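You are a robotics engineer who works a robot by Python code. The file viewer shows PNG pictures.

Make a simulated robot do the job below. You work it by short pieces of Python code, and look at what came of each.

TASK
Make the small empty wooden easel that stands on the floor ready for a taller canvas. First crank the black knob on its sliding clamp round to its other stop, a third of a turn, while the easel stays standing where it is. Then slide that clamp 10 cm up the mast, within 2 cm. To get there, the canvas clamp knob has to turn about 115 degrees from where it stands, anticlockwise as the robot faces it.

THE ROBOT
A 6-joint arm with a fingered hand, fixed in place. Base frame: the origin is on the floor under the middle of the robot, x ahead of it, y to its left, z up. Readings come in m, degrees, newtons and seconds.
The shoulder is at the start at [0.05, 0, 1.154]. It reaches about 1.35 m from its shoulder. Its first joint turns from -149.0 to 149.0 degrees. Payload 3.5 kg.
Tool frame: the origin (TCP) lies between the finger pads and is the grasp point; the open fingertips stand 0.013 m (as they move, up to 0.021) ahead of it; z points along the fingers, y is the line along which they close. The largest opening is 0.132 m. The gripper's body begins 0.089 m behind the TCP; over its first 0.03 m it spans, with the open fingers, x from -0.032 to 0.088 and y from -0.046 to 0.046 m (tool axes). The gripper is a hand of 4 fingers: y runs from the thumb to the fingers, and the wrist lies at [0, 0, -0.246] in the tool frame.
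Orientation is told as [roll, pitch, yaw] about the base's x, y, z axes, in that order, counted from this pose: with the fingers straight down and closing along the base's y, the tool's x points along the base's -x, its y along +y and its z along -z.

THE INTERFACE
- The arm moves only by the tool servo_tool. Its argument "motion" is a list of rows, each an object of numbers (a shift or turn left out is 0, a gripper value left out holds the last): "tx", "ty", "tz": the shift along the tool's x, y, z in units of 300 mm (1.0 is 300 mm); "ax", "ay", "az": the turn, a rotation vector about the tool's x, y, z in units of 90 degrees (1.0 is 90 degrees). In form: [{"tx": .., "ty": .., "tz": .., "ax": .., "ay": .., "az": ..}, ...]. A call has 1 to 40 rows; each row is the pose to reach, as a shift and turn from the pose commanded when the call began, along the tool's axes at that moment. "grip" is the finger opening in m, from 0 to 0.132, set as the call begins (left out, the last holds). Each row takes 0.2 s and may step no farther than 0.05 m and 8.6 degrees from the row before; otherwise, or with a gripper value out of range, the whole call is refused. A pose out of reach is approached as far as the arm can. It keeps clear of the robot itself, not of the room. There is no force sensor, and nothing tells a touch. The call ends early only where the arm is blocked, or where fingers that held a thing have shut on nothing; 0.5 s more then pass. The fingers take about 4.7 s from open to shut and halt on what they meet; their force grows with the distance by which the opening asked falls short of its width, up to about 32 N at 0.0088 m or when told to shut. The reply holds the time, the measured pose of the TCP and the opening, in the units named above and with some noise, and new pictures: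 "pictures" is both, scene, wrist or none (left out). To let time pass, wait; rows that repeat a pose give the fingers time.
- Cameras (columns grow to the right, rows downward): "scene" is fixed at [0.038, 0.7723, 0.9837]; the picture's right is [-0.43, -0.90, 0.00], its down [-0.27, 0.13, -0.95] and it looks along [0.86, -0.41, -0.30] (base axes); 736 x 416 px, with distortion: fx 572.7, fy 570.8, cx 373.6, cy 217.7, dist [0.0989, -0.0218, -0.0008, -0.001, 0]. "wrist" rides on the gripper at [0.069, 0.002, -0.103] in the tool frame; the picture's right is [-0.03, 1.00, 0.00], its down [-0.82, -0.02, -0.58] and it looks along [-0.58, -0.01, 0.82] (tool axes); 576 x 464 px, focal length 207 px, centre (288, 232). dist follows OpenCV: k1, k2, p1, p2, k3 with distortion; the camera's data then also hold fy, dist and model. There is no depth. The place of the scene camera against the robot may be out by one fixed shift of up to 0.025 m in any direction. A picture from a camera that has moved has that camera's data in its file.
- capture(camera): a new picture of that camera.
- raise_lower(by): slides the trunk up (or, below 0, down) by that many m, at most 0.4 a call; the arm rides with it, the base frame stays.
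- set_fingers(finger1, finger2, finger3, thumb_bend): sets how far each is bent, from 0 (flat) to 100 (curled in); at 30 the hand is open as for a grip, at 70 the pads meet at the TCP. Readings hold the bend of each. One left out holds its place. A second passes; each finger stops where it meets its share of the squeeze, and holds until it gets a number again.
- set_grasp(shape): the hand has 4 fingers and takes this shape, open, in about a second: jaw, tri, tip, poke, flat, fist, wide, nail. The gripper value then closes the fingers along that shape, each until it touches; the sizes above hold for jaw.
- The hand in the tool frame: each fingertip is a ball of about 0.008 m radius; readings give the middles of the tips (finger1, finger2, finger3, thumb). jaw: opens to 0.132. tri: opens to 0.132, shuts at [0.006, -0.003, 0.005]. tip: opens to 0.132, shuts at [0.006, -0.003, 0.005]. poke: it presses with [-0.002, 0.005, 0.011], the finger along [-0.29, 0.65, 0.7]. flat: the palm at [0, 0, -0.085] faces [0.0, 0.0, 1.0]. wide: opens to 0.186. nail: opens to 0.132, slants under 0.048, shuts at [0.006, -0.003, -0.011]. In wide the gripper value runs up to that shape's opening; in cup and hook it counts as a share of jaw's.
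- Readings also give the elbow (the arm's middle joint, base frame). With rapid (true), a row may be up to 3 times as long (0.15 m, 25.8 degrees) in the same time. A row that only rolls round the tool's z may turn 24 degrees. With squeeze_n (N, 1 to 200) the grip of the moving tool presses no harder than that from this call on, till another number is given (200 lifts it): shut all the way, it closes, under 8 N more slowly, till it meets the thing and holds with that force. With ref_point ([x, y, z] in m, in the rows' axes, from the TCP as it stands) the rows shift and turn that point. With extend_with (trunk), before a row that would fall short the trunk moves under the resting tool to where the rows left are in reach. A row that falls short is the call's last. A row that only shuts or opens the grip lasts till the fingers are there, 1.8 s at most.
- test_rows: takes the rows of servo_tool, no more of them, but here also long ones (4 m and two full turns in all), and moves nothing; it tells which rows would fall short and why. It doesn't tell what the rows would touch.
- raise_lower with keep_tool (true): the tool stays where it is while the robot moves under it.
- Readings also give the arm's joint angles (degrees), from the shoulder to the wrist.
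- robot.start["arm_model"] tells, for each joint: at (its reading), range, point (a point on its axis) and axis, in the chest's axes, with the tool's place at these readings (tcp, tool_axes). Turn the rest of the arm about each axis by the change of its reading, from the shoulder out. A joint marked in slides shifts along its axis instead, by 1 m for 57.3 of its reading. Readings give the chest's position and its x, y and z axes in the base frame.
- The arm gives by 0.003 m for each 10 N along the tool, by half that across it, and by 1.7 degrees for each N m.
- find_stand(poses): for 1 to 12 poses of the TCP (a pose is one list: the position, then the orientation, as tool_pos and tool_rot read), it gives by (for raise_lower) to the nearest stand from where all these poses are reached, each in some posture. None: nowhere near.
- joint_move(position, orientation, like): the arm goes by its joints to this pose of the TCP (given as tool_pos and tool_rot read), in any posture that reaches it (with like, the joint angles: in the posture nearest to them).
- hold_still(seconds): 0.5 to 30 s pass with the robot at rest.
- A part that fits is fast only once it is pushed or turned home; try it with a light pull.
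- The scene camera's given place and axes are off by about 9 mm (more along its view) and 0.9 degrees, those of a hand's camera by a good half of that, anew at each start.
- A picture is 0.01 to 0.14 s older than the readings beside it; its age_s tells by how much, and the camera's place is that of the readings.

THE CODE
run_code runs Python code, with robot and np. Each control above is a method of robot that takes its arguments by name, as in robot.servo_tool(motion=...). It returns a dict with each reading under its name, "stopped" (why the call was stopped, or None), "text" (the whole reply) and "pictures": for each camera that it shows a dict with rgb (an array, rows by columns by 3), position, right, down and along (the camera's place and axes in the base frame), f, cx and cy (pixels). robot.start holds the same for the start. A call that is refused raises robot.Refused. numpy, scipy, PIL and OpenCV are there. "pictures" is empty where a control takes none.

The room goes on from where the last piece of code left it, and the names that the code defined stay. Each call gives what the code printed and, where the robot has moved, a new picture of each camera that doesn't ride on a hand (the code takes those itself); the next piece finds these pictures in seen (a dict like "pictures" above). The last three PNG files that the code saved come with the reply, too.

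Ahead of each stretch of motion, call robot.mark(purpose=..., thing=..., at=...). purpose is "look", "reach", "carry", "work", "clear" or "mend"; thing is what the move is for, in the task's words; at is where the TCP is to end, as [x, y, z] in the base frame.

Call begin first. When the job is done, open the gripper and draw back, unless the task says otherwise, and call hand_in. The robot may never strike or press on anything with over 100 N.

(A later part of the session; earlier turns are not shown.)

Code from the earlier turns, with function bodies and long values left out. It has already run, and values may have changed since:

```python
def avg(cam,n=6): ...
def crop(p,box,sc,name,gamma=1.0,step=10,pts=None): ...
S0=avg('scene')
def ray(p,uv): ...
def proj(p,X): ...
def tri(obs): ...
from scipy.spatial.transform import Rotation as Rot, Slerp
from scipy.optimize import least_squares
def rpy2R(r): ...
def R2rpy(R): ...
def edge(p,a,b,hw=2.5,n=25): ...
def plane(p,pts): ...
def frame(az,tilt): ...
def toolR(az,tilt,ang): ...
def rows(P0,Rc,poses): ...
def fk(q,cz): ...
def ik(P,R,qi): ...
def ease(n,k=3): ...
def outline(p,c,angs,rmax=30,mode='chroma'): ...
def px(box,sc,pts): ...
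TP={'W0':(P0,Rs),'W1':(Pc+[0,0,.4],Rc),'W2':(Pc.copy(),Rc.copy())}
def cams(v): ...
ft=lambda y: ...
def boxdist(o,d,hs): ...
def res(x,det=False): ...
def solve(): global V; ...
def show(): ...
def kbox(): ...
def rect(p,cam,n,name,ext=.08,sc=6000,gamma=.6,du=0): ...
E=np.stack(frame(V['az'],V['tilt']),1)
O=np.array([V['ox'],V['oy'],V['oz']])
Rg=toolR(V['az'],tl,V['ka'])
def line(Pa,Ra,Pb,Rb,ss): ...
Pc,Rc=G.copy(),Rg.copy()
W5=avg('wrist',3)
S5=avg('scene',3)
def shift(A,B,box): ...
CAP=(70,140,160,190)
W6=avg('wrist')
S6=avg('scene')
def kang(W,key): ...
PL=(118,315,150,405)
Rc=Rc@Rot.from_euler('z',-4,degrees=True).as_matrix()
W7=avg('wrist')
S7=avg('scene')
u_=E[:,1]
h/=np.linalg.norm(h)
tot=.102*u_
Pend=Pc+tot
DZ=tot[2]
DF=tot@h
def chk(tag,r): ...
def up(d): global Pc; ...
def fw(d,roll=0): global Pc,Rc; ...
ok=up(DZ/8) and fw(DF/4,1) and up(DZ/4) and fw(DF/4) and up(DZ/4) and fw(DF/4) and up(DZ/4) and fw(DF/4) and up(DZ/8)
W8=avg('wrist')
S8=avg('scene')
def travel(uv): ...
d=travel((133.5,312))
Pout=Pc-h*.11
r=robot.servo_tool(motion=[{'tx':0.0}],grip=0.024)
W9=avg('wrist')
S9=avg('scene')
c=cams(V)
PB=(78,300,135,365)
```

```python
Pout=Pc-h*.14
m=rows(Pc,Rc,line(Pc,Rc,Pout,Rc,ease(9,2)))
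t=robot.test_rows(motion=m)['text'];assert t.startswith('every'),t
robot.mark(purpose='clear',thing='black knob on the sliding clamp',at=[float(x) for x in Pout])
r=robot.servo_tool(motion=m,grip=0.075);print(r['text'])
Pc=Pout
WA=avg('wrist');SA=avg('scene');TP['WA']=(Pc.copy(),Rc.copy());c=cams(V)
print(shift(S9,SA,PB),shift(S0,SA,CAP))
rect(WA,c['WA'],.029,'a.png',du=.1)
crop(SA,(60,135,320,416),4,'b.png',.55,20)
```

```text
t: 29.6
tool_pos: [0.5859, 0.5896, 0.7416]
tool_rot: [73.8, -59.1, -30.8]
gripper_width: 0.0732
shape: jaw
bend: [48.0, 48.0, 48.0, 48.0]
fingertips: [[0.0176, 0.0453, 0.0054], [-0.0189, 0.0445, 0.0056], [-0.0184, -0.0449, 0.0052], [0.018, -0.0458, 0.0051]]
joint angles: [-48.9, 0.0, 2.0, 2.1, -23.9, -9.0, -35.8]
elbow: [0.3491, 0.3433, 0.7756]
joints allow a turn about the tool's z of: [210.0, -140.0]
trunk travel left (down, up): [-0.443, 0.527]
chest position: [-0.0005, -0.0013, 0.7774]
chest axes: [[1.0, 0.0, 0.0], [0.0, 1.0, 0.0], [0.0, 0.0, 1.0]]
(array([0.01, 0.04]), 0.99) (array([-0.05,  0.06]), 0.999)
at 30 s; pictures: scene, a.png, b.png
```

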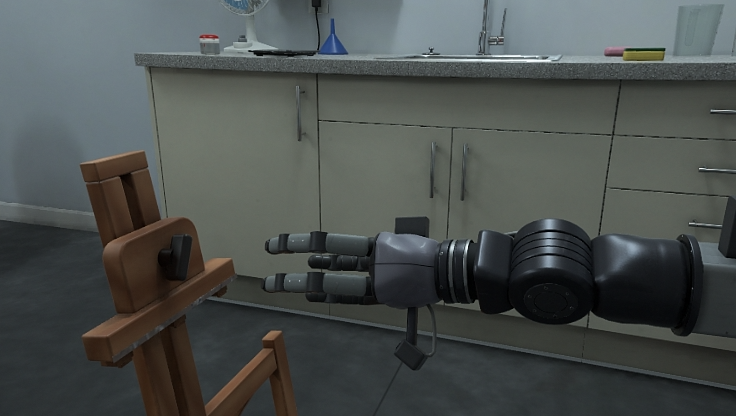

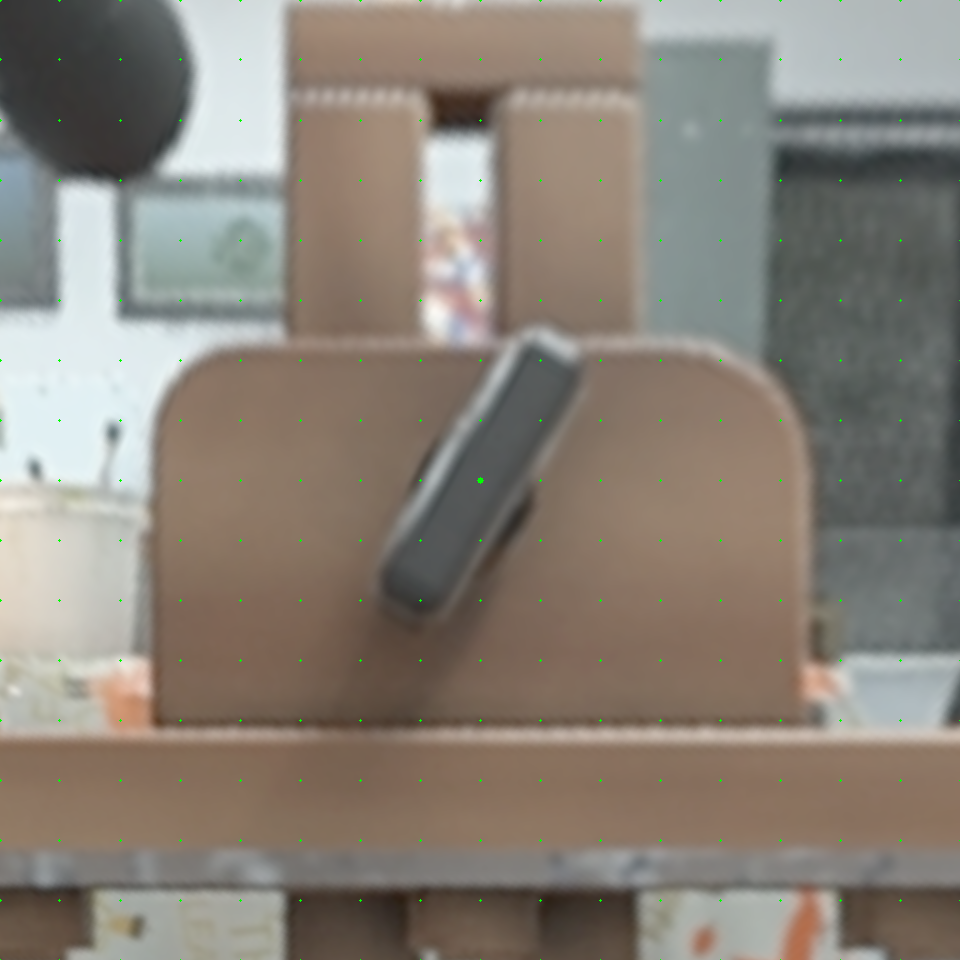

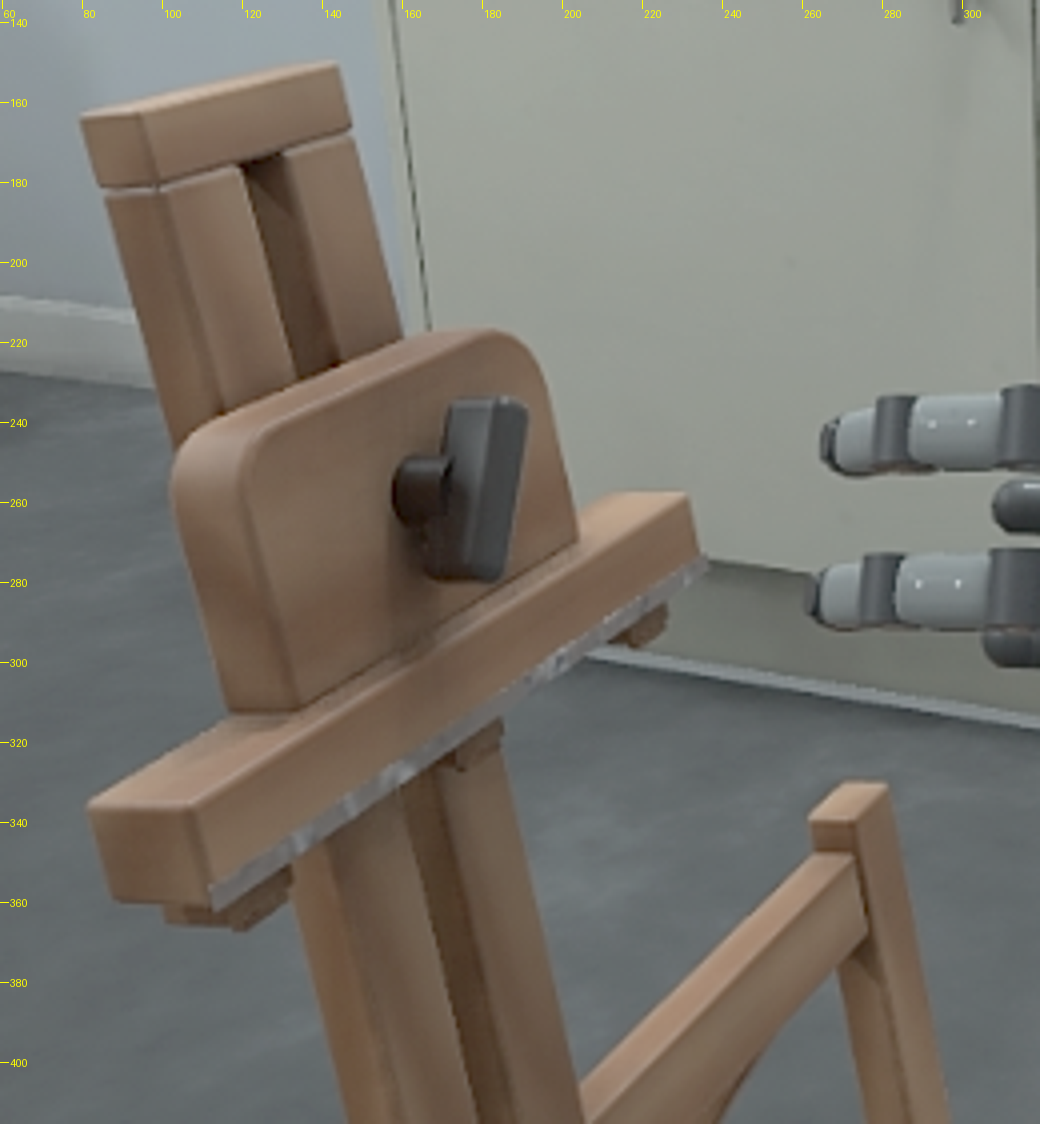

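Request:
hand_in()

```text
Handed in.
```

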